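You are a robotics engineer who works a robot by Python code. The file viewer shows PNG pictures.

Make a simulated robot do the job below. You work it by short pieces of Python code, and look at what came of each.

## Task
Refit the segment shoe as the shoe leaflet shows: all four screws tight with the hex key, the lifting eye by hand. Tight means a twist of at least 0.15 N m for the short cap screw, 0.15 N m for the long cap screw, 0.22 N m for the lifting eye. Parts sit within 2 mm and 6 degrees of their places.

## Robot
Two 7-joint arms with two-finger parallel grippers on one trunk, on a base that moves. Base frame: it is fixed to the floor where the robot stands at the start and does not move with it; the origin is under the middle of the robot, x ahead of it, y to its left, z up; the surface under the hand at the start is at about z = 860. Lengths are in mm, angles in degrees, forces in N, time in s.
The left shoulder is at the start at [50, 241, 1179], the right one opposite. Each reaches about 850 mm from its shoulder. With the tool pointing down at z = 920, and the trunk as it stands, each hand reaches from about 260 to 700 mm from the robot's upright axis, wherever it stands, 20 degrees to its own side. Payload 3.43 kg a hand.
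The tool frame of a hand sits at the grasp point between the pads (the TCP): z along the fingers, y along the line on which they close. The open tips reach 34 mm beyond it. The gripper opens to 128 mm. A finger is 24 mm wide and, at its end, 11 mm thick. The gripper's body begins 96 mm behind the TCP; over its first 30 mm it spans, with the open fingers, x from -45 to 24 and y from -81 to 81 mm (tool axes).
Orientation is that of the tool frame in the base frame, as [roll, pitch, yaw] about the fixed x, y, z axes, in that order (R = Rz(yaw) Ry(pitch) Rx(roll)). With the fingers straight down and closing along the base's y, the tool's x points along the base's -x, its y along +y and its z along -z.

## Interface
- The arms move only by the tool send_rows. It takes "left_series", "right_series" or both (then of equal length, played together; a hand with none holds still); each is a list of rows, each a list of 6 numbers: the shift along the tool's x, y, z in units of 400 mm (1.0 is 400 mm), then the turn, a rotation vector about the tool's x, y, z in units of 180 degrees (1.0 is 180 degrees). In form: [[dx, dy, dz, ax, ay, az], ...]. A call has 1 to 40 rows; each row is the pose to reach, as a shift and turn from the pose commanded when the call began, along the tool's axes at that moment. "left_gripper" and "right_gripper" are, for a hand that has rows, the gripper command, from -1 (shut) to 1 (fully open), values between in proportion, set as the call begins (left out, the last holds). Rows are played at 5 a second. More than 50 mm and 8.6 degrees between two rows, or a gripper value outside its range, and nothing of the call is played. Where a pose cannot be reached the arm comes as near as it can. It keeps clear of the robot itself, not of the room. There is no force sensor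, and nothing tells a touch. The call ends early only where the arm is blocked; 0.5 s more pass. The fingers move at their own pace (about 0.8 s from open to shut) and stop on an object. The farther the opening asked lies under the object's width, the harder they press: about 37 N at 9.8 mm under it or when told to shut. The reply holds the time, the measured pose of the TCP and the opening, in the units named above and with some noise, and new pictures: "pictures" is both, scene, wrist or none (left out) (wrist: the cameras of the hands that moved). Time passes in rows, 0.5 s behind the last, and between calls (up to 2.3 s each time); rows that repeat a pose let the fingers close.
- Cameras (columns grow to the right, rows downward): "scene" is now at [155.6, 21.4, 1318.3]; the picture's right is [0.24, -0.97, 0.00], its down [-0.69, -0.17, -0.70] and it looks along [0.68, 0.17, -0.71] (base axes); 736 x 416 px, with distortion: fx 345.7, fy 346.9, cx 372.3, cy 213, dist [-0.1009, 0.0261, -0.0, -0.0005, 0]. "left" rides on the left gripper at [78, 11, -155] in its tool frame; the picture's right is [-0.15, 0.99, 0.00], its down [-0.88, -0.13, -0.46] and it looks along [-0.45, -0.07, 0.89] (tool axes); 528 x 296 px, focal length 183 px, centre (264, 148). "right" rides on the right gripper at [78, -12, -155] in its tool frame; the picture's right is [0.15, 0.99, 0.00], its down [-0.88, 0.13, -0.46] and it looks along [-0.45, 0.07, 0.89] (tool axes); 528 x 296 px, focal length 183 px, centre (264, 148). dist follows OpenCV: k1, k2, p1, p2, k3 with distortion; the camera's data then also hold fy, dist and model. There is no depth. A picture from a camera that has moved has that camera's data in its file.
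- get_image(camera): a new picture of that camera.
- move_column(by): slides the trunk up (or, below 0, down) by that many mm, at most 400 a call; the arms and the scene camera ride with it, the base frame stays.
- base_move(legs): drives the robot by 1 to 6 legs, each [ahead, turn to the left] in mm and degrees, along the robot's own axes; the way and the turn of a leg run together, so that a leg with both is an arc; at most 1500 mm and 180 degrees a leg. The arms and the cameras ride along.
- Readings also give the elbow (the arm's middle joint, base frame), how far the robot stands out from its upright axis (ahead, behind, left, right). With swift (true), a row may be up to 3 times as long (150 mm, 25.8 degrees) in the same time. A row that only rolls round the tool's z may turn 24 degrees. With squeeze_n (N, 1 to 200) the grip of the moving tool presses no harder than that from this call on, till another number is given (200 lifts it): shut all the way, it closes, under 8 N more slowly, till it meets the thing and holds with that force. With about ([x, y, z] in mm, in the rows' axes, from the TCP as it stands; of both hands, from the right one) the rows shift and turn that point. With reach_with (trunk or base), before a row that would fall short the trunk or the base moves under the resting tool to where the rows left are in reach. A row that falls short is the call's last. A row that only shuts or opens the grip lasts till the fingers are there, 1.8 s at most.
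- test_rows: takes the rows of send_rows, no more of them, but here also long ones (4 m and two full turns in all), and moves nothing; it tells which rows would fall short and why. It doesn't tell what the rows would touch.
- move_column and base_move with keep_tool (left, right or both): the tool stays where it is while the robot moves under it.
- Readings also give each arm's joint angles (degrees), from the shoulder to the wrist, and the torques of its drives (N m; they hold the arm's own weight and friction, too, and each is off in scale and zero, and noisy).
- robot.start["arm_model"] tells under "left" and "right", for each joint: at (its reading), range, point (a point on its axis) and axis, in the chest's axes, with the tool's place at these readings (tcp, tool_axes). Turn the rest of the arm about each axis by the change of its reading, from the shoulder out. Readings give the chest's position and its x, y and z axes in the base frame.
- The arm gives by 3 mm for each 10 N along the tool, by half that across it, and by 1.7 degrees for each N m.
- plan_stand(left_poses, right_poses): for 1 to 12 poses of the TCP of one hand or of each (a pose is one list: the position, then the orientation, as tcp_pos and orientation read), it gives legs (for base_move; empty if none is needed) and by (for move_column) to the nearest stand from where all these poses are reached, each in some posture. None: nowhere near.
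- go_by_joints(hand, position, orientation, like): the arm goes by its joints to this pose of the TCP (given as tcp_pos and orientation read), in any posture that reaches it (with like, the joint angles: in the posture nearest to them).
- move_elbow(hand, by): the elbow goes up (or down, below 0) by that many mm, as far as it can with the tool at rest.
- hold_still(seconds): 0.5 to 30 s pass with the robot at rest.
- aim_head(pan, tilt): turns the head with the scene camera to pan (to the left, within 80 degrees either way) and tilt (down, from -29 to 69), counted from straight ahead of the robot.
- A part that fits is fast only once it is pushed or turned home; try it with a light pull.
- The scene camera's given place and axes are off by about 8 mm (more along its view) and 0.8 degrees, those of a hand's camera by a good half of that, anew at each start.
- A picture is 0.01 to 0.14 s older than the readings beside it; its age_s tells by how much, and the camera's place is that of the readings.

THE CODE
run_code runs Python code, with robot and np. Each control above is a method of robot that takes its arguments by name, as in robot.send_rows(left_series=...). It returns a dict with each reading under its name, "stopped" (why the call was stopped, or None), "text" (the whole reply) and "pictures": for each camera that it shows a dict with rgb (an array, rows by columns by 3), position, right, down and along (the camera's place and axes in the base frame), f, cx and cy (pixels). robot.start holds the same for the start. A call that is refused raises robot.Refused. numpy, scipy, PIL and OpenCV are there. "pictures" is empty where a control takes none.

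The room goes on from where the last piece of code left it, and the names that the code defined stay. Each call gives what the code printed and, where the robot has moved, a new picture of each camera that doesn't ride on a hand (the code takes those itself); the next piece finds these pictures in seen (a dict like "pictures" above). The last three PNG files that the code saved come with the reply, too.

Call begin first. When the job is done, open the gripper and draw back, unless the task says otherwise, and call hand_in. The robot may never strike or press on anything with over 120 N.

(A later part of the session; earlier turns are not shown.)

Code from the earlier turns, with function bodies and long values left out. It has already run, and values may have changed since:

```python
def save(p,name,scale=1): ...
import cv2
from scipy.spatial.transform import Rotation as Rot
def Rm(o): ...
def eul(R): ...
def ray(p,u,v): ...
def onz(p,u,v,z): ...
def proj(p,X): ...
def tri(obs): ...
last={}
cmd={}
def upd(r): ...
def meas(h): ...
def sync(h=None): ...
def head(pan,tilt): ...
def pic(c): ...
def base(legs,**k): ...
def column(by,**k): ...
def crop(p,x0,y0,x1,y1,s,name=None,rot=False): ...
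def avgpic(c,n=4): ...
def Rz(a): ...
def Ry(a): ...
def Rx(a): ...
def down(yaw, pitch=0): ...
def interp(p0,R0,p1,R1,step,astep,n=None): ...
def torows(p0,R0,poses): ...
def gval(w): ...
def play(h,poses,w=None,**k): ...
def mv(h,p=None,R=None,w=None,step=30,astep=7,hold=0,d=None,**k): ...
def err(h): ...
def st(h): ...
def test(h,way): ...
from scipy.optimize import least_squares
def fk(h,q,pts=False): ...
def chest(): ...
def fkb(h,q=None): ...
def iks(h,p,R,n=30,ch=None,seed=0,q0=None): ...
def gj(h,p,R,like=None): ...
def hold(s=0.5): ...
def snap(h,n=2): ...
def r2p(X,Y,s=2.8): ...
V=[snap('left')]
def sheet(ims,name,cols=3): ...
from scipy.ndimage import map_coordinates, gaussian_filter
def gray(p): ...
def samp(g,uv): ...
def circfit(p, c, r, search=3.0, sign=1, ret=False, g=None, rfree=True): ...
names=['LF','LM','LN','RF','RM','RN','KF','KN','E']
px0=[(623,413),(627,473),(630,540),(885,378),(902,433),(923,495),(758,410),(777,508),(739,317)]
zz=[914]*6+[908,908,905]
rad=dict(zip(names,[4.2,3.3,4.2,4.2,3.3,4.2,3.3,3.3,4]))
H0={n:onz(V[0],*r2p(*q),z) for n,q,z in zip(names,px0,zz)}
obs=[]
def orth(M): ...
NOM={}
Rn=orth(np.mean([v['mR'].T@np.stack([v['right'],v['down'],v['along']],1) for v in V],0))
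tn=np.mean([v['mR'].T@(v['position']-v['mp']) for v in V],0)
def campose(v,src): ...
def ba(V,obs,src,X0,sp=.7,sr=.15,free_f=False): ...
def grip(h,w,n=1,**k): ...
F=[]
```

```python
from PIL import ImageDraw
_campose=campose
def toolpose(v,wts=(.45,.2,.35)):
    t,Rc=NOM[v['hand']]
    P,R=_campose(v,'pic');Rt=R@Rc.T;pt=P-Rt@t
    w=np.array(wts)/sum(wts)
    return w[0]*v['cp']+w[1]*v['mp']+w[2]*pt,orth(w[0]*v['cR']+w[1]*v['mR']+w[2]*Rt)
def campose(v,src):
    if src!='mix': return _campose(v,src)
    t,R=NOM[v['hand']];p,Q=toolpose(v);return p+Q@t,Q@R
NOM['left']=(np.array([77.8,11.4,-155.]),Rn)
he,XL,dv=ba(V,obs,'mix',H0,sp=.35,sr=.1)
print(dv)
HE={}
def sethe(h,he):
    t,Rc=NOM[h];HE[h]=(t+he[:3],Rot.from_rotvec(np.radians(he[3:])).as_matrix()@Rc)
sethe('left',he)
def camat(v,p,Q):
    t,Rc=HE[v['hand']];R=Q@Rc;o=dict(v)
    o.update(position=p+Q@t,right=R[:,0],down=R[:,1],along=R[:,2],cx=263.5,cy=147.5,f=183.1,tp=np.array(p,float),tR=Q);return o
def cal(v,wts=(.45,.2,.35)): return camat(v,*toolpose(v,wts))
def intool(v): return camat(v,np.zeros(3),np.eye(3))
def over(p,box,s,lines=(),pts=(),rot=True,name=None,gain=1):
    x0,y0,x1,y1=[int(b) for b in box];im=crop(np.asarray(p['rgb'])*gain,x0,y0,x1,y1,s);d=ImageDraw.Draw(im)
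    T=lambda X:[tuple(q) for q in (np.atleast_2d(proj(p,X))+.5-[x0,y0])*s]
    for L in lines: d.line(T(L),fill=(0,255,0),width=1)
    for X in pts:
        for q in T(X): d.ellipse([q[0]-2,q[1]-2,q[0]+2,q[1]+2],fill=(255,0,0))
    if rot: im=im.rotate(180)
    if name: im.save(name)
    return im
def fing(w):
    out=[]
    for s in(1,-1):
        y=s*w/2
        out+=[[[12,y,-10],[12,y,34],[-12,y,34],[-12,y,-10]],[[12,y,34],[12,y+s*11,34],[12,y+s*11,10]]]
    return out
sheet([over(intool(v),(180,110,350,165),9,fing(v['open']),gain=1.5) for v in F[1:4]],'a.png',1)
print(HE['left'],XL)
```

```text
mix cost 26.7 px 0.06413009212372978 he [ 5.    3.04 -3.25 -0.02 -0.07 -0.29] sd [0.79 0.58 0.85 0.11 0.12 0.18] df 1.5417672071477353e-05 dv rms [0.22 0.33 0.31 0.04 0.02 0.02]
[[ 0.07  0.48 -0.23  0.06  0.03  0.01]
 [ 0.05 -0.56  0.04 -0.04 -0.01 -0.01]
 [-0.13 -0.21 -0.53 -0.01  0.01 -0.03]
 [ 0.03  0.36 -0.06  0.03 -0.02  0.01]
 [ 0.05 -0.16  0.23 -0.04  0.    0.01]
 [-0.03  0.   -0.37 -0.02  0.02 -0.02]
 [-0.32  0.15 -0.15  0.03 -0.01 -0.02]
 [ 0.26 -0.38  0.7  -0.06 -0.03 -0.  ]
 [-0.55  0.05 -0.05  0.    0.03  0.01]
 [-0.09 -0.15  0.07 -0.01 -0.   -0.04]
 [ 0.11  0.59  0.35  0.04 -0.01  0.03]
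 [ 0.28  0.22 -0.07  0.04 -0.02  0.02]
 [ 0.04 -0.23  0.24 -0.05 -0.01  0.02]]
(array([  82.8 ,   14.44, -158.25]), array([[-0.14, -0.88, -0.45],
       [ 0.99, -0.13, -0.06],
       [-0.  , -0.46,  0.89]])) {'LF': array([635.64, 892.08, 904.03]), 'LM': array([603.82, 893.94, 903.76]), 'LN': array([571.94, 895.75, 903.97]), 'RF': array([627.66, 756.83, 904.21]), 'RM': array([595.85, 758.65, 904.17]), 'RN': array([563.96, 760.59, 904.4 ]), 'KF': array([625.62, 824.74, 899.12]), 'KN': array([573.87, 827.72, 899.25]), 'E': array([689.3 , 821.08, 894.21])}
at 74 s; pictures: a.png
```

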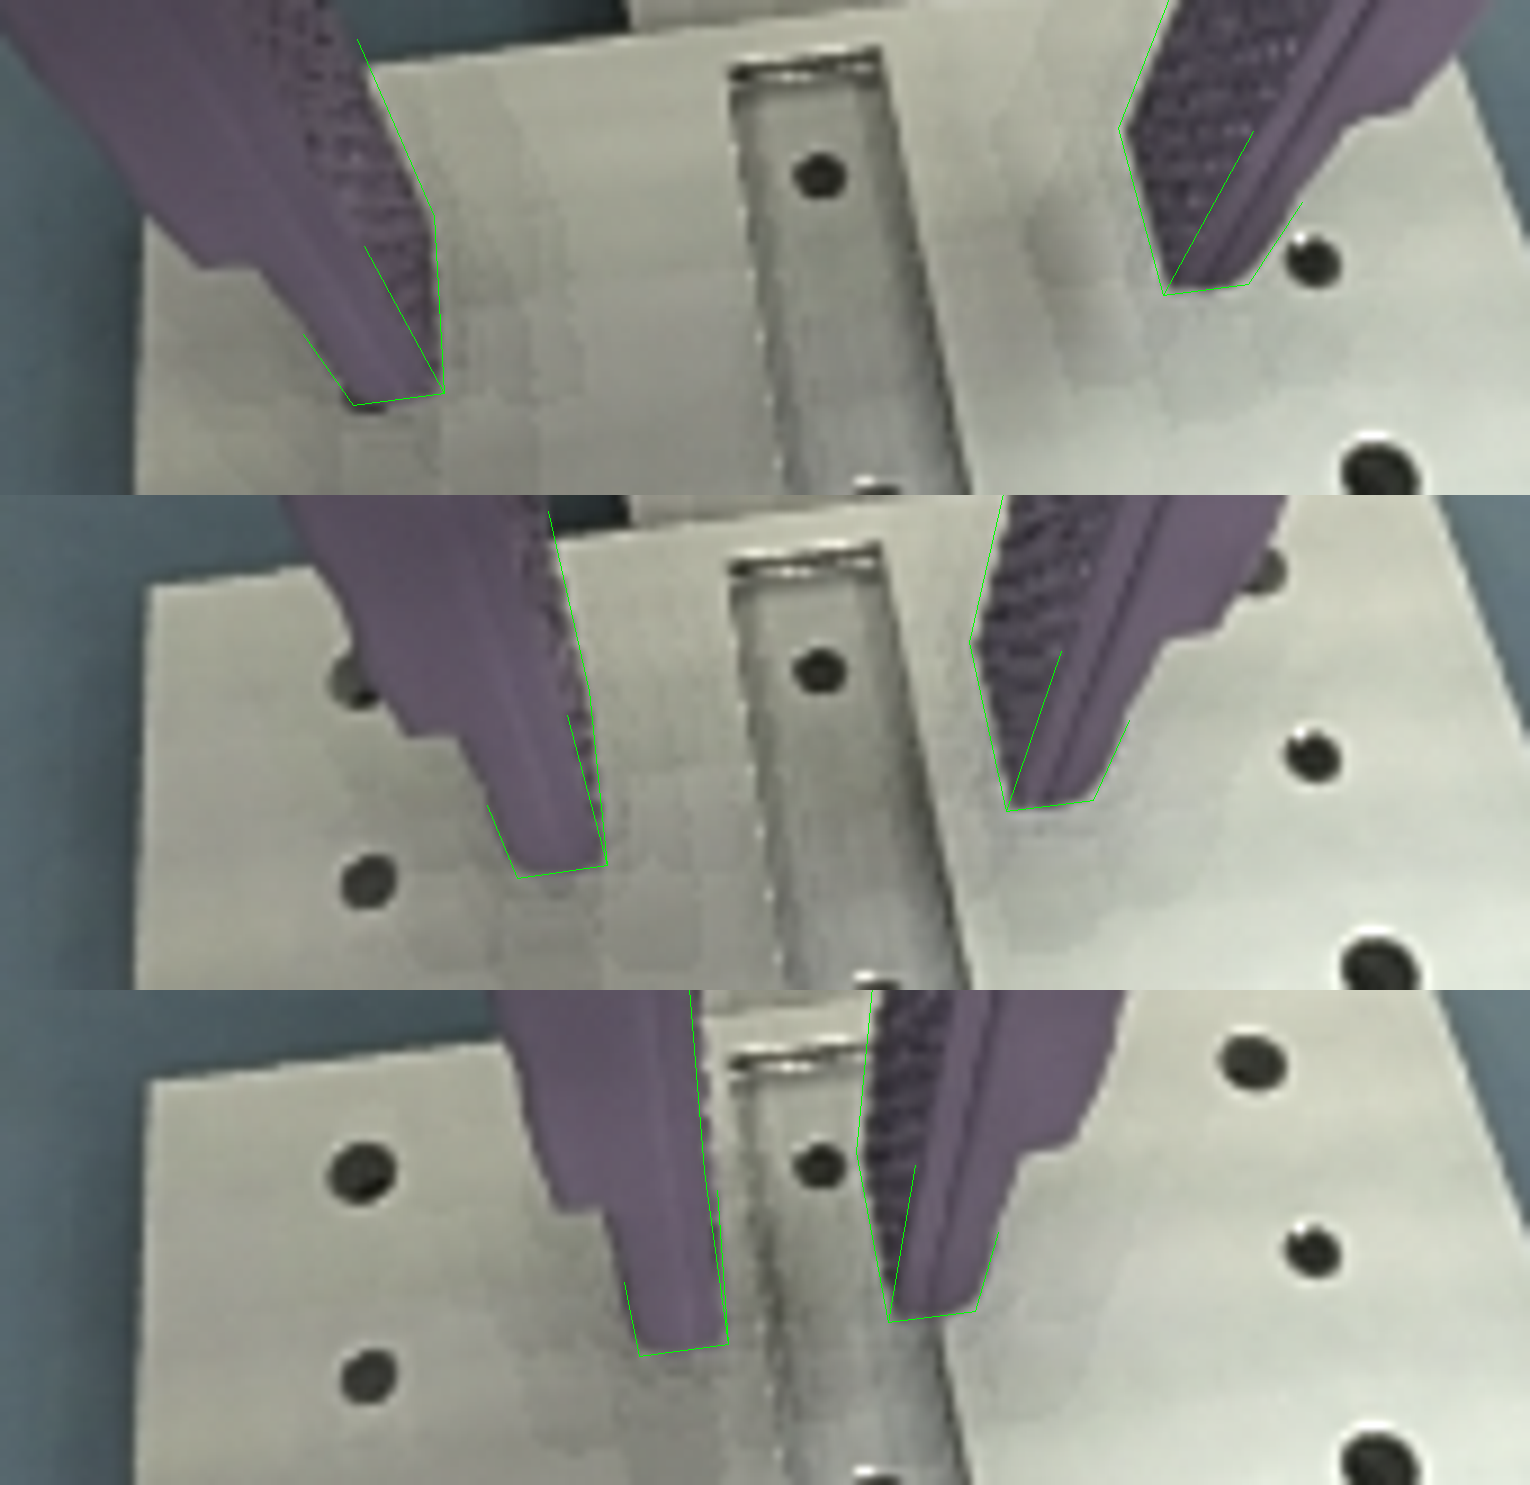

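```python
def rel(x,y,z):
    bx,by,hd=last['robot x, y, heading']; return np.array([bx,by,0])+Rz(hd)@np.array([x,y,z],float)
def hdg(): return last['robot x, y, heading'][2]
def wrap(a): return (a+180)%360-180
def goto(x,y,hd,back=None):
    bx,by,h0=last['robot x, y, heading'];d=np.hypot(x-bx,y-by)
    if d<15: legs=[[0,wrap(hd-h0)]]
    else:
        a=np.degrees(np.arctan2(y-by,x-bx));opts=[]
        for s,b in((1,a),(-1,wrap(a+180))):
            opts.append((abs(wrap(b-h0))+abs(wrap(hd-b))+(0 if s>0 else 5),[[0,wrap(b-h0)],[s*d,0],[0,wrap(hd-b)]]))
        legs=(min(opts,key=lambda o:o[0]) if back is None else opts[int(back)])[1]
    legs=[[float(a),float(b)] for a,b in legs if abs(a)>1 or abs(b)>.3]
    print('legs',np.round(legs,1).tolist()); return base(legs)
mv('left',[600,835,1060],w=60)
mv('left',rel(400,220,1110),down(hdg(),10)); st('left')
column(35)
sols=iks('right',rel(400,-220,1130),down(hdg(),10),12)
for o in sols: print(o)
mv('right',rel(400,-220,1130),down(hdg(),10),w=60); st('right')
goto(115,815,-3.3)
st('left');st('right')
```

```text
left pos [ 457.   791.6 1111.3] ori [179.8, 10.1, 176.2] open 59.9 err [ 0.73 -2.06  1.3   0.19 -0.11  0.23] q [116.2, 53.3, -88.1, 116.7, 105.3, -98.9, 65.0] t 77.1
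col [38.8, 601.3, 1212.9] [-385.0, 16.0]
(np.float64(22.01421181814314), array([ 122.07,   54.  ,  -97.58,  118.49,  -73.76,   92.99, -115.85]), array([ 224.92,  107.18, 1315.85]))
(np.float64(14.980022712731113), array([-34.38, 132.02,  53.86, 118.49, 115.98, -77.65,  58.22]), array([ 190.64,  129.27, 1387.42]))
(np.float64(14.66405376052964), array([ -33.75,  132.34,   53.09,  118.5 ,  -63.64,   77.18, -122.01]), array([ 189.56,  130.45, 1389.68]))
right pos [ 424.7  354.6 1130.6] ori [-179.9, 10.0, 176.1] open 59.9 err [-0.88 -0.13  0.6  -0.1   0.01  0.08] q [109.8, 53.9, -82.9, 118.4, -77.6, 100.4, -114.0] t 79.3
legs [[0.0, 75.0], [225.1, 0.0], [0.0, -74.3]]
base [106.0, 814.9, -3.7] t 87.5
left pos [ 528.7 1008.  1146.4] ori [180.0, 9.9, 176.1] open 59.9 err [0. 0. 0. 0. 0. 0.] q [117.3, 53.3, -89.2, 116.4, 106.0, -98.4, 64.1] t 87.5
right pos [ 498.4  569.1 1130.4] ori [179.8, 10.1, 176.3] open 59.9 err [0. 0. 0. 0. 0. 0.] q [109.7, 54.0, -82.7, 118.5, -77.7, 100.3, -114.0] t 87.5
at 87 s; pictures: scene
```

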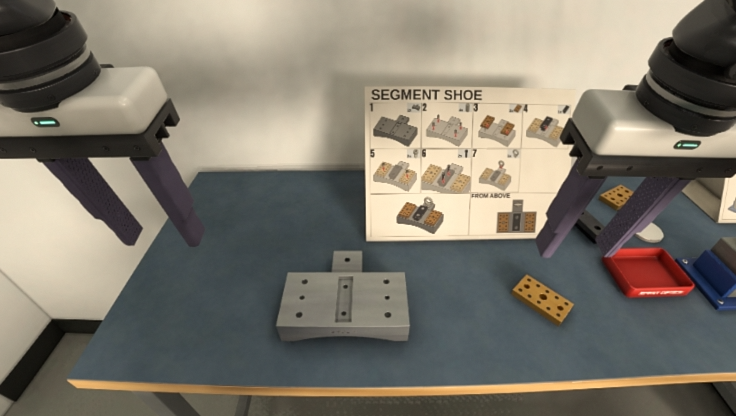

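```python
def pin(h):
    p,R=meas(h); return gj(h,p,R,last[h+'_joint angles'])
mv('left',rel(350,340,1130),down(hdg(),10))
pin('right')
C=np.array([600,826,0.])
def vw(yaw,pitch,z,back=0,roll=0,side=0): return (C+Rz(yaw)@[-back,side,z],down(yaw,pitch)@Rx(roll))
viewsR=[vw(-4,0,985,15),vw(40,0,985,15),vw(35,22,985,-20),vw(-4,30,985,-25),vw(-4,10,1000,0,15,-20),vw(-4,10,1000,0,-15,25),vw(-45,20,985,-15),vw(-50,0,1040,20),vw(-90,0,985,10),vw(-90,15,985,-10),vw(-135,0,985,10),vw(-180,0,985,10),vw(-180,-12,1000,40)]
test('right',[vw(-4,5,1050,30)]+viewsR)
```

```text
right pos [ 497.9  569.3 1130.8] ori [179.8, 10.1, 176.3] open 59.9 err [-0.1 -0.1  0.   0.  -0.   0.1] q [108.0, 53.9, -80.6, 118.5, -78.2, 101.4, -113.8] t 89.4
every row is in reach
at 89 s; pictures: scene
```

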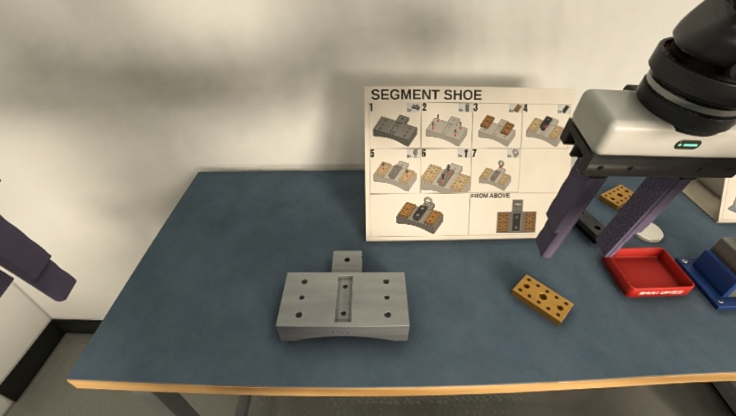

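```python
mv('right',*vw(-4,5,1050,30),w=128)
VR=[]
for p,R in viewsR:
    mv('right',p,R); hold(0.6); VR.append(snap('right')); print(err('right'),last['chest position'],last['right_joint angles'])
sheet([crop(v,100,0,430,220,1.2,rot=True) for v in VR],'a.png',4)
```

```text
[ 0.26  0.45  0.5  -0.11 -0.09 -0.3 ] [111.7, 813.1, 1211.5] [91.9, 2.5, -90.9, 74.3, -88.0, 89.8, -107.7]
[ 0.69 -0.26  0.4   0.21 -0.09 -0.2 ] [111.7, 813.1, 1211.5] [91.5, 4.4, -90.4, 75.6, -88.4, 89.9, -152.4]
[ 0.12 -1.87  0.5   0.04  0.27 -0.13] [111.7, 813.1, 1211.5] [89.7, 12.7, -90.9, 91.5, -104.8, 72.5, -137.3]
[ 0.56  0.24  0.6  -0.09 -0.09  0.05] [110.7, 814.8, 1214.6] [90.8, 6.0, -95.4, 93.4, -119.8, 84.1, -89.5]
[-1.   -1.25 -0.5   0.21  0.19  0.23] [110.7, 814.8, 1214.6] [93.1, -3.3, -92.3, 73.1, -99.2, 100.7, -103.3]
[ 0.36 -0.44 -0.1   0.01  0.1  -0.2 ] [110.7, 814.8, 1214.6] [85.7, 10.4, -82.7, 87.1, -100.5, 79.4, -104.4]
[ 1.29  0.11  0.1   0.    0.   -0.  ] [110.7, 814.8, 1214.6] [90.3, -3.5, -91.7, 75.0, -106.8, 98.2, -61.2]
[-0.94  0.78  0.4  -0.02 -0.28  0.  ] [110.7, 814.8, 1214.6] [90.9, -1.2, -79.3, 70.6, -93.0, 100.3, -62.2]
[ 0.5 -0.2  0.4  0.2  0.   0.1] [111.2, 813.5, 1213.1] [85.8, -0.6, -82.2, 68.6, -96.7, 95.5, -25.2]
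[-0.9 -1.   0.4 -0.1 -0.   0.1] [109.9, 814.4, 1214.4] [89.3, -8.2, -89.4, 60.1, -97.4, 103.8, -26.3]
[-1.17 -0.07  0.    0.14  0.14 -0.1 ] [109.9, 814.4, 1214.4] [85.9, -0.8, -82.5, 66.8, -96.7, 95.2, 18.5]
[ 1.   0.5  0.4  0.2 -0.1  0. ] [109.9, 814.4, 1214.4] [85.3, 0.0, -81.5, 67.2, -97.7, 95.9, 62.8]
[-0.1  0.3  0.5  0.  -0.1  0.1] [109.9, 814.3, 1214.4] [87.6, 2.1, -83.5, 73.1, -105.3, 90.6, 66.4]
at 118 s; pictures: scene, a.png
```

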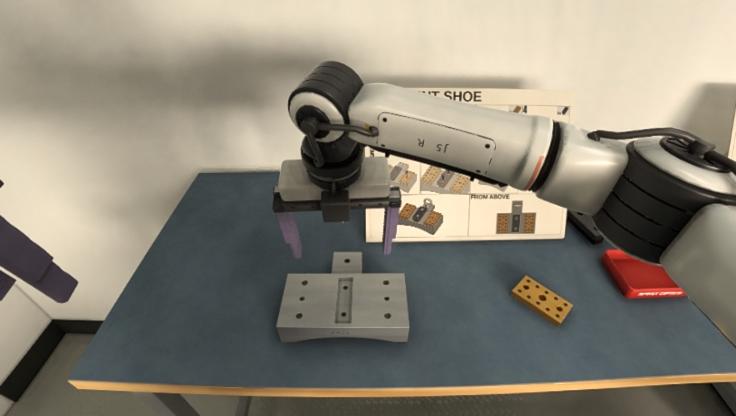

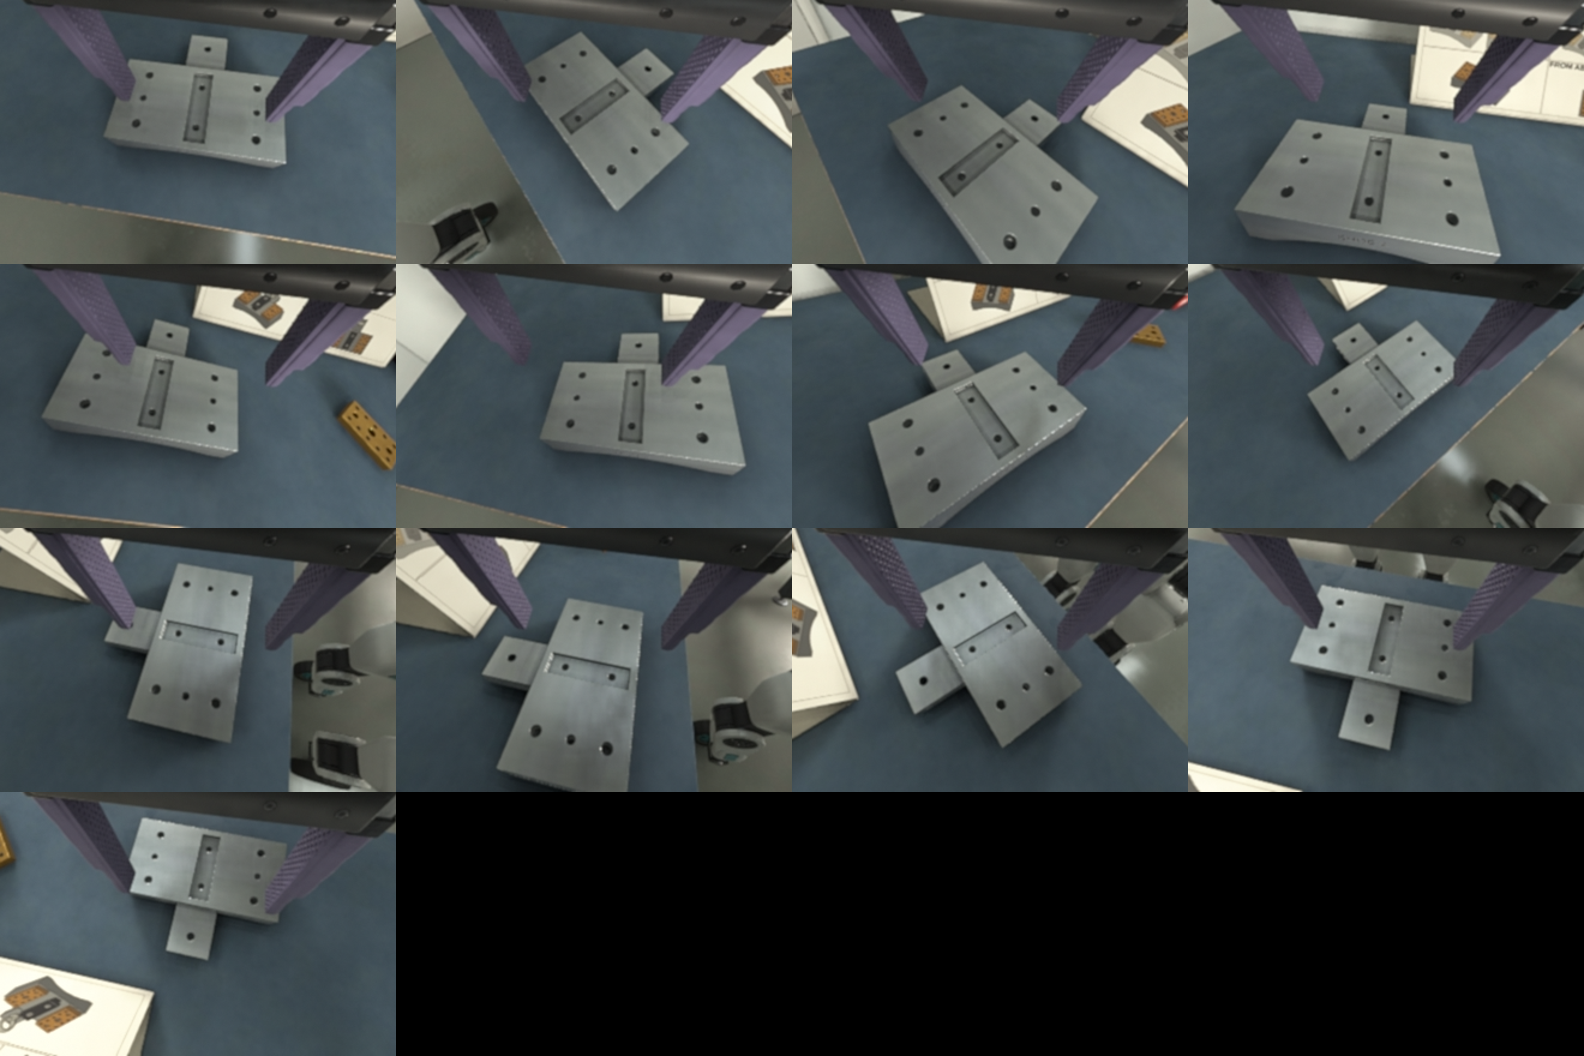

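```python
mv('right',*vw(-90,0,1000,10)); mv('right',*vw(-3.3,0,965,0)); hold(.5)
FR=[]
for w in [90,50,20,8]:
    grip('right',w); hold(.5); FR.append(snap('right',3))
mv('right',*vw(-4,5,1060,30),w=60)
mv('right',rel(350,-340,1130),down(hdg(),10)); st('right')
pin('left')
viewsL=[vw(-4,0,985,15),vw(-45,0,985,15),vw(-40,22,985,-20),vw(-4,30,985,-25),vw(-4,10,1000,0,15,-20),vw(-4,10,1000,0,-15,25),vw(45,20,985,-15),vw(50,0,1040,20),vw(90,0,985,10),vw(90,15,985,-10),vw(45,0,985,10),vw(-30,0,985,10),vw(-90,0,985,10),vw(-135,0,985,10),vw(-180,0,985,10),vw(-180,-12,1000,40)]
test('left',[vw(-4,5,1050,30)]+viewsL[:10])
```

```text
right pos [ 431.8  452.9 1130.2] ori [179.9, 9.9, 176.5] open 60.4 err [-1.53 -0.12  0.2   0.1   0.09  0.22] q [105.2, 79.6, -73.4, 126.5, -75.7, 106.7, -131.1] t 134.4
left pos [ 477.9 1128.8 1127.9] ori [180.0, 9.9, 176.1] open 59.9 err [ 0.6  0.1 -0.2  0.   0.   0. ] q [118.2, 79.8, -87.8, 126.5, 105.0, -104.2, 48.3] t 135.7
every row is in reach
at 136 s; pictures: scene
```

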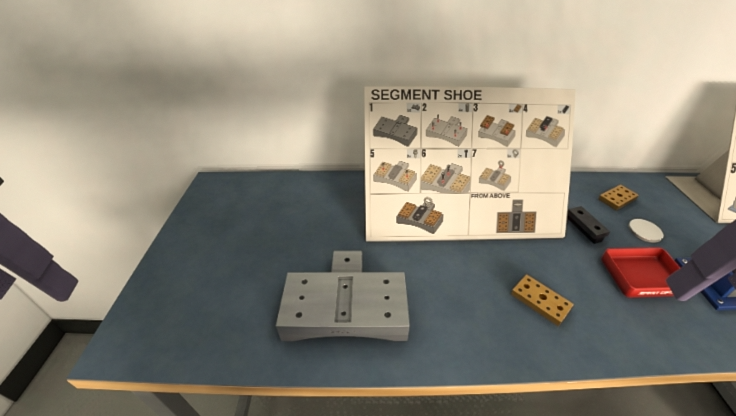

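```python
mv('left',*vw(-4,5,1050,30),w=128)
VL=[]
for p,R in viewsL:
    mv('left',p,R); hold(0.6); VL.append(snap('left'))
st('left')
mv('left',*vw(-90,0,1020,10)); mv('left',*vw(-4,0,1020,20))
Rr=orth(np.mean([v['mR'].T@np.stack([v['right'],v['down'],v['along']],1) for v in VR],0))
tr=np.mean([v['mR'].T@(v['position']-v['mp']) for v in VR],0); print(tr)
NOM['right']=(np.array([77.8,-11.6,-155.]),Rr); sethe('right',np.zeros(6))
SH=dict(LF=(32,68,0),LM=(0,68,0),LN=(-32,68,0),RF=(32,-68,0),RM=(0,-68,0),RN=(-32,-68,0),KF=(26,0,-5),KN=(-26,0,-5),E=(90,0,-10))
rad=dict(zip(names,[4.7,3.7,4.7,4.7,3.7,4.7,3.7,3.7,4.45]))
def detect(Vs,X,search=8):
    o=[]
    for k,v in enumerate(Vs):
        c=cal(v);g=gray(c);fs={}
        for n in X:
            f=circfit(c,X[n],rad[n],search=search,g=g)
            if f and f['score']>22 and f['rms']<.3 and abs(f['r']-rad[n])<.5: fs[n]=f
        m=np.median([f['c']-X[n] for n,f in fs.items()],0)
        o+=[(k,n,f['uv']) for n,f in fs.items() if np.linalg.norm(f['c']-X[n]-m)<2]
    return o
oL=detect(VL,XL);oR=detect(VR,XL);print(len(oL),len(oR))
heL,X2,dv=ba(VL,oL,'mix',XL,sp=.35,sr=.1);print(X2)
heR,X3,dv=ba(VR,oR,'mix',XL,sp=.35,sr=.1);print(X3)
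```

```text
left pos [ 640.4  825.4 1000.3] ori [179.8, -12.0, 0.1] open 127.9 err [ 0.4  -0.6   0.3  -0.2  -0.    0.06] q [92.6, 17.7, -90.1, 86.7, 80.9, -87.1, -107.0] t 172.3
[  77.44  -11.27 -155.04]
135 74
mix cost 29.4 px 0.050844344163063576 he [ 5.83  3.32 -4.48 -0.07 -0.13 -0.05] sd [1.02 0.48 0.97 0.08 0.08 0.17] df -5.102162491221224e-05 dv rms [0.36 0.28 0.17 0.03 0.03 0.04]
{'LF': array([636.37, 892.54, 903.32]), 'LM': array([604.22, 894.47, 903.29]), 'LN': array([572.1 , 896.44, 903.3 ]), 'RF': array([627.92, 756.1 , 903.24]), 'RM': array([595.85, 758.04, 903.25]), 'RN': array([563.68, 760.02, 903.2 ]), 'KF': array([626.07, 824.7 , 898.31]), 'KN': array([573.96, 827.87, 898.33]), 'E': array([690.4 , 820.78, 893.33])}
mix cost 19.1 px 0.061474190044218405 he [ 4.23 -2.25 -4.71  0.12  0.09 -0.3 ] sd [1.86 0.69 1.51 0.12 0.13 0.2 ] df 3.745099269584736e-05 dv rms [0.28 0.23 0.15 0.02 0.03 0.03]
{'LF': array([635.42, 891.24, 906.59]), 'LM': array([603.97, 893.  , 906.57]), 'LN': array([572.58, 894.87, 906.61]), 'RF': array([627.6 , 757.82, 906.45]), 'RM': array([596.25, 759.57, 906.3 ]), 'RN': array([564.84, 761.48, 906.49]), 'KF': array([625.58, 824.78, 901.63]), 'KN': array([574.57, 827.78, 901.56]), 'E': array([688.44, 821.25, 896.99])}
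at 179 s; pictures: scene
```

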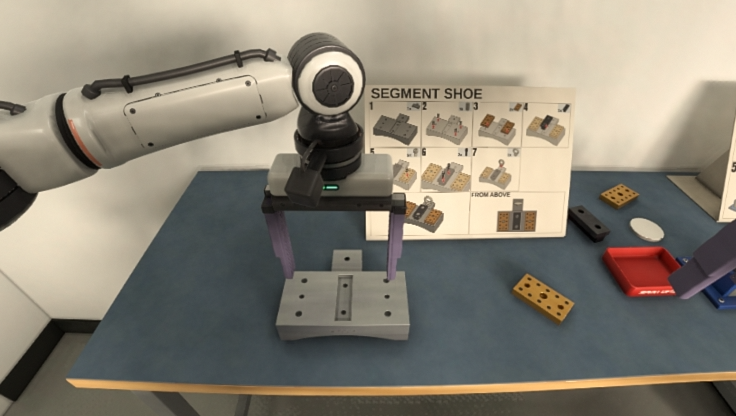

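```python
def joint(sets,fs=0.01,ff=0.01,sp=.35,sr=.08):
    Vs=[];O=[]
    for Vv,oo in sets:
        O+=[(k+len(Vs),n,uv) for k,n,uv in oo];Vs+=Vv
    nv=len(Vs);TP=[toolpose(v) for v in Vs];hi=[0 if v['hand']=='left' else 1 for v in Vs]
    ki=np.array([o[0] for o in O]);Xm=np.array([SH[o[1]] for o in O],float);uv=np.array([o[2] for o in O]);hk=np.array(hi)[ki]
    def f(x):
        he=x[:12].reshape(2,6);sh=x[12:17];df=x[17:19];dv=x[19:].reshape(-1,6);Ps=[];Rs=[]
        X=(1+sh[4]/100)*Xm@Rz(sh[3]).T+sh[:3]
        dR=Rot.from_rotvec(np.radians(dv[:,3:])).as_matrix()
        H=[(NOM[h][0]+he[i,:3],Rot.from_rotvec(np.radians(he[i,3:])).as_matrix()@NOM[h][1]) for i,h in enumerate(['left','right'])]
        for k in range(nv):
            Q=dR[k]@TP[k][1];Ps.append(TP[k][0]+dv[k,:3]+Q@H[hi[k]][0]);Rs.append(Q@H[hi[k]][1])
        c=np.einsum('nji,nj->ni',np.array(Rs)[ki],X-np.array(Ps)[ki])
        e=(183.1+df[hk])[:,None]*c[:,:2]/c[:,2:]+[263.5,147.5]-uv
        return np.r_[e.ravel()/.1,(dv[:,:3]/sp).ravel(),(dv[:,3:]/sr).ravel(),he[:,:3].ravel()/5,he[:,3:].ravel()/.5,sh[4]/fs,df/ff]
    r=least_squares(f,np.r_[np.zeros(12),600,826,903,-3.4,0,0,0,np.zeros(6*nv)],loss='soft_l1')
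    sd=np.sqrt(np.diag(np.linalg.inv(r.jac.T@r.jac)))
    print('cost',r.cost,'px',np.sqrt(np.mean(r.fun[:2*len(O)]**2))*.1);print(r.x[:19]);print(sd[:19]);print(np.sqrt((r.x[19:].reshape(-1,6)**2).mean(0)))
    return r.x
oL0=detect(V,XL)
x=joint([(V,oL0),(VL,oL),(VR,oR)],fs=2,ff=2)
x=joint([(V,oL0),(VL,oL),(VR,oR)])
sethe('left',x[:6]);sethe('right',x[6:12]);SHOE=x[12:16].copy()
def shoe(X): return np.array(X,float)@Rz(SHOE[3]).T+SHOE[:3]
sheet([over(intool(v),(180,110,350,165),9,fing(v['open']),gain=1.5) for v in F[1:4:2]+FR[0:3:2]],'a.png',1)
```

```text
cost 131.46722207431145 px 0.05894457236193162
[  4.96   3.09  -3.75  -0.05  -0.07  -0.23   5.45  -2.16  -6.47   0.19   0.19  -0.28 600.01 826.3  904.13  -3.36  -0.17  -0.01   0.21]
[0.45 0.28 0.52 0.04 0.04 0.09 0.54 0.41 0.68 0.07 0.07 0.1  0.09 0.09 0.79 0.09 0.41 0.23 0.41]
[0.33 0.31 0.27 0.03 0.03 0.04]
cost 131.68072929269368 px 0.05905868699807132
[  5.13   3.12  -3.9   -0.05  -0.07  -0.23   5.52  -2.17  -6.36   0.19   0.18  -0.28 600.01 826.3  903.86  -3.36  -0.    -0.     0.  ]
[0.19 0.27 0.39 0.04 0.04 0.09 0.33 0.41 0.42 0.07 0.07 0.1  0.09 0.09 0.38 0.09 0.01 0.01 0.01]
[0.33 0.31 0.28 0.03 0.03 0.04]
at 179 s; pictures: a.png
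```

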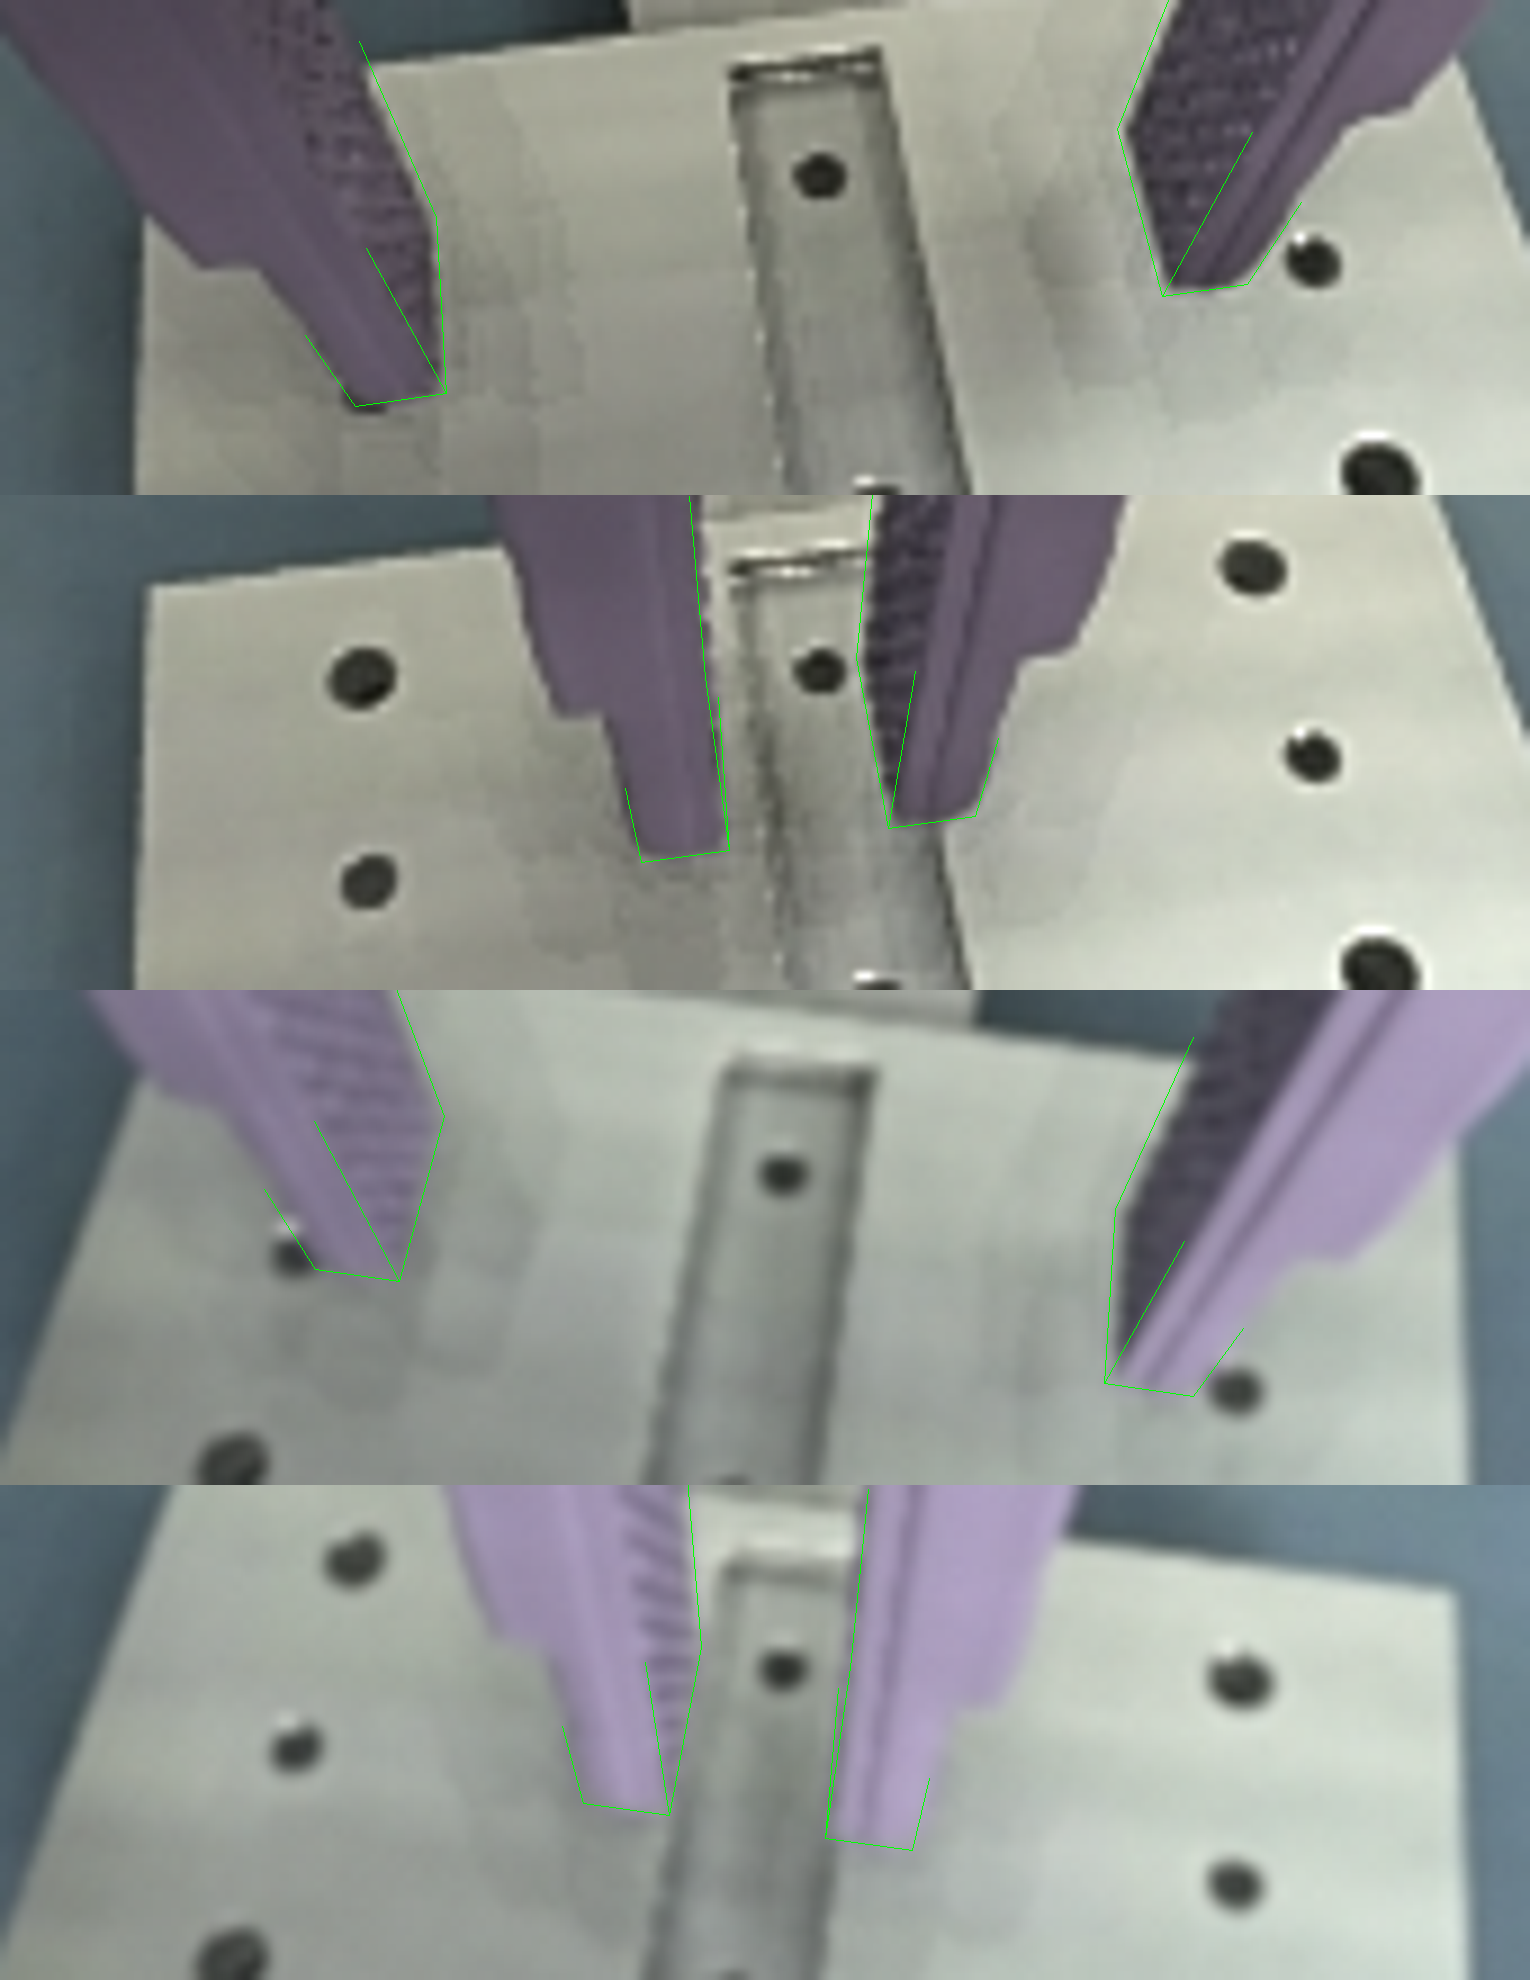

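```python
def park(h,z=1130,y=240,w=None):
    s=1 if h=='left' else -1
    mv(h,rel(380,s*y,z),down(hdg(),10),w=w)
mv('left',d=[0,0,60],w=60); park('left'); park('right')
goto(90,110,-93.4)
pin('left')
RK=np.array([544,-297,0.])
test('left',[(RK+[0,30,1040],down(-93,0)),(RK+[0,0,980],down(-93,0)),(RK+[0,0,980],down(-4,0))])
```

```text
legs [[0.0, -87.6], [705.1, 0.0], [0.0, -2.1]]
base [91.6, 105.1, -93.9] t 191.1
left pos [ 307.8 -284.1 1130.4] ori [-179.9, 9.9, 86.3] open 60.0 err [-0.4 -0.2  0.1  0.   0.   0. ] q [103.0, 59.4, -72.7, 124.1, 102.9, -105.4, 66.7] t 191.4
every row is in reach
at 191 s; pictures: scene
```

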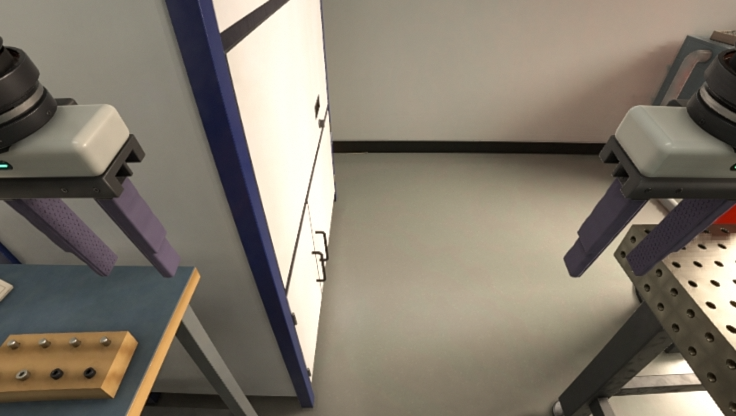

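```python
s=seen['scene']; print('weld table',onz(s,632,226,850),onz(s,736,365,850),'leg',onz(s,560,410,0),'cab',onz(s,309,406,0))
def vwc(c,yaw,pitch,z,back=0,roll=0,side=0): return (np.array([c[0],c[1],0.])+Rz(yaw)@[-back,side,z],down(yaw,pitch)@Rx(roll))
mv('left',*vwc(RK,-93,0,1060,30),w=128)
VK=[]
for a in [(-93,0,980,10),(-93,25,975,-20),(-50,0,980,10),(-45,22,975,-15),(-5,0,980,10),(-135,0,980,10)]:
    mv('left',*vwc(RK,*a)); hold(.6); VK.append(snap('left',3)); st('left')
sheet([crop(v,120,10,410,200,2.6,rot=True) for v in VK],'a.png',2)
```

```text
weld table [-556.12 -580.42  850.  ] [-518.34 -249.24  850.  ] leg [-657.61 -478.38    0.  ] cab [ 286.62 -569.77   -0.  ]
left pos [ 544.7 -286.9  980.2] ori [179.9, 0.2, 86.8] open 127.4 err [ 0.18  0.11  0.2  -0.21 -0.09 -0.2 ] q [80.7, 90.0, -80.0, 108.1, 90.1, -90.6, 18.8] t 195.3
left pos [ 543.4 -317.1  974.5] ori [-180.0, 24.9, 87.0] open 127.4 err [ 0.45 -0.13 -0.5   0.1  -0.01 -0.  ] q [80.5, 102.8, -85.3, 120.5, 80.7, -61.6, 21.1] t 197.1
left pos [ 537.7 -289.3  980.4] ori [180.0, 0.1, 129.7] open 127.4 err [ 0.13  0.04  0.4  -0.08 -0.06 -0.3 ] q [80.2, 89.0, -78.2, 108.3, 90.5, -92.0, 62.6] t 199.7
left pos [ 554.6 -308.1  974.6] ori [-179.9, 22.1, 135.1] open 127.4 err [-0.01 -0.49 -0.4  -0.14 -0.01  0.06] q [77.0, 93.3, -80.0, 122.7, 67.3, -82.8, 80.1] t 201.5
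left pos [ 534.3 -296.   982.4] ori [-179.9, 0.0, 175.0] open 127.4 err [ 0.26  0.13  2.4  -0.1   0.01 -0.  ] q [77.8, 87.8, -75.5, 107.7, 90.2, -92.2, 108.5] t 203.8
left pos [ 550.9 -288.7  981.4] ori [179.9, -0.1, 45.1] open 127.4 err [-0.17  1.23  1.4   0.   -0.14  0.1 ] q [72.1, 89.8, -70.2, 106.5, 90.3, -91.8, -24.4] t 208.6
at 209 s; pictures: scene, a.png
```

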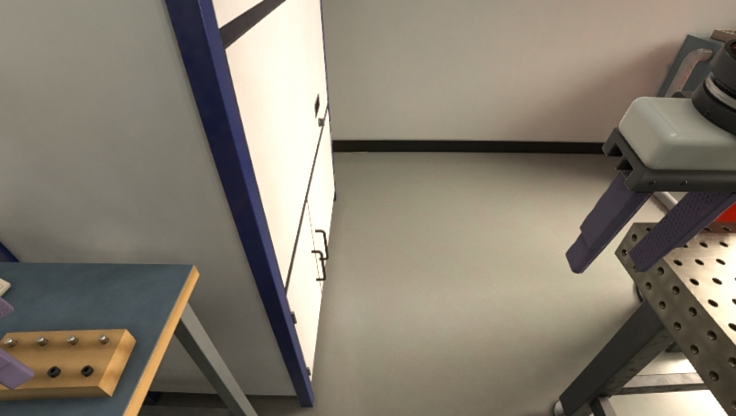

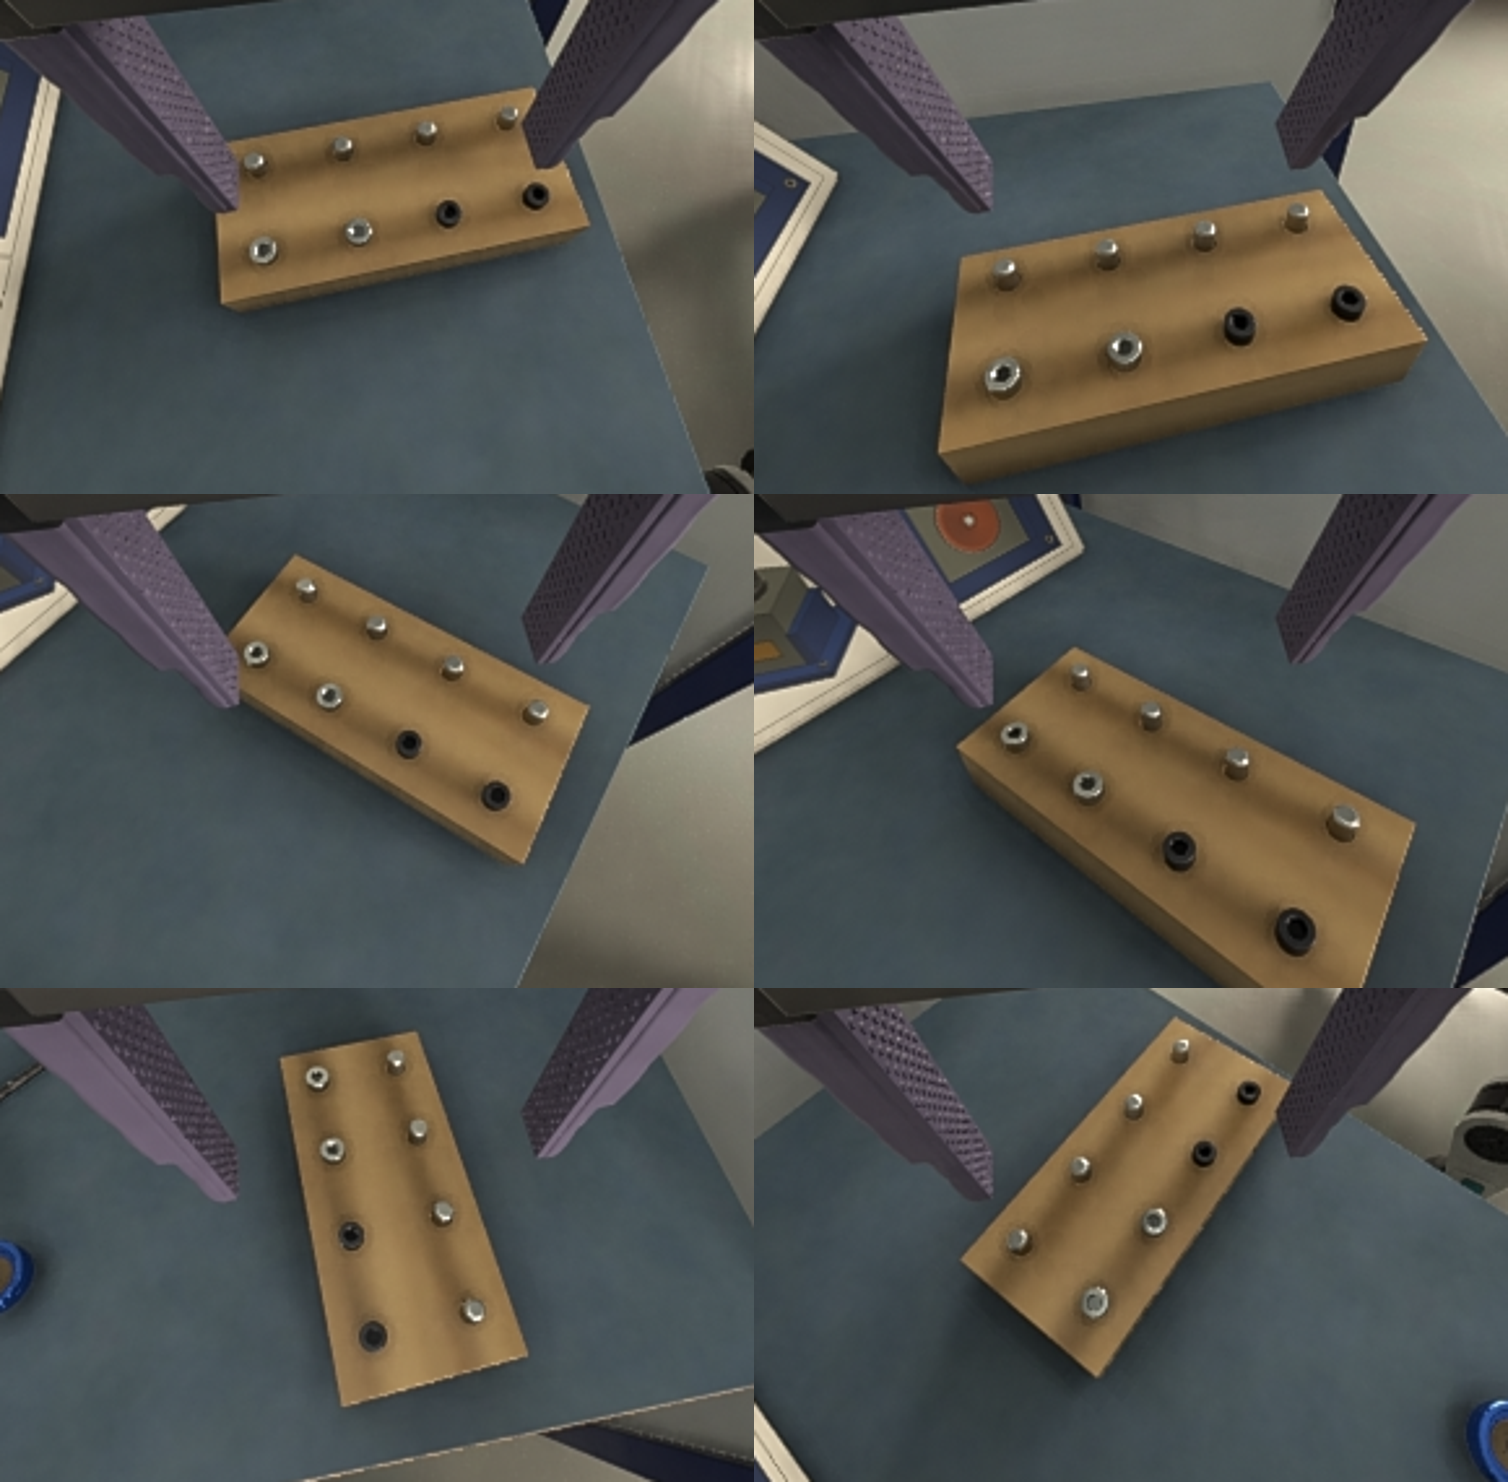

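```python
CK=[cal(v) for v in VK]
def sp(k,X,Y,box=(120,10,410,200),s=2.6,cols=2):
    w=int((box[2]-box[0])*s);h=int((box[3]-box[1])*s)
    return box[2]-(X-(k%cols)*w)/s-.5,box[3]-(Y-(k//cols)*h)/s-.5
P={0:[(254,162),(343,146),(427,130),(509,115),(262,250),(358,230),(448,211),(536,194),(220,303),(590,226),(532,88),None],
1:[(1006,269),(1107,248),(1205,229),(1298,211),(1002,374),(1125,347),(1240,322),(1349,298),(938,452),(1427,339),(1322,189),(960,258)],
2:[(305,587),(376,624),(453,665),(538,709),(256,652),(328,694),(409,741),(496,794),None,(524,863),(589,706),(295,555)],
3:[(1080,672),(1152,711),(1238,758),(1346,816),(1014,733),(1088,783),(1179,847),(1296,928),(956,747),None,(1415,824),(1075,647)],
4:[(396,1059),(418,1128),(443,1210),(474,1309),(316,1075),(331,1148),(350,1234),(372,1335),(280,1057),(342,1406),(527,1355),(416,1032)],
5:[(1017,1239),(1080,1166),(1134,1102),(1181,1047),(1096,1301),(1154,1220),(1204,1151),(1248,1090),(1098,1377),None,(1176,1017),(961,1260)]}
RP=[]
for j in range(12):
    X,e=tri([(CK[k],*sp(k,*P[k][j])) for k in P if P[k][j]]);RP.append(X);print(j,X,np.abs(e).max())
RP=np.array(RP)
def around(p,X,hw,s,**k):
    u,v=proj(p,X); return over(p,(round(u)-hw,round(v)-hw,round(u)+hw,round(v)+hw),s,**k)
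sheet([around(CK[k],RP[j],14,13) for k in (1,3) for j in (0,3,4,5,6,7)],'a.png',4)
```

```text
0 [ 609.73 -320.56  905.06] 0.9
1 [ 561.78 -320.74  905.8 ] 0.7
2 [ 514.24 -320.86  906.36] 0.6
3 [ 466.54 -321.61  905.86] 0.6
4 [ 609.25 -272.25  904.57] 0.6
5 [ 561.66 -272.76  904.75] 0.5
6 [ 514.21 -273.65  903.3 ] 0.3
7 [ 466.58 -273.98  903.08] 0.3
8 [ 633.11 -252.81  896.37] 0.7
9 [ 441.79 -254.67  894.7 ] 0.5
10 [ 442.82 -340.92  896.72] 0.7
11 [ 633.99 -340.25  895.26] 0.6
at 209 s; pictures: a.png
```

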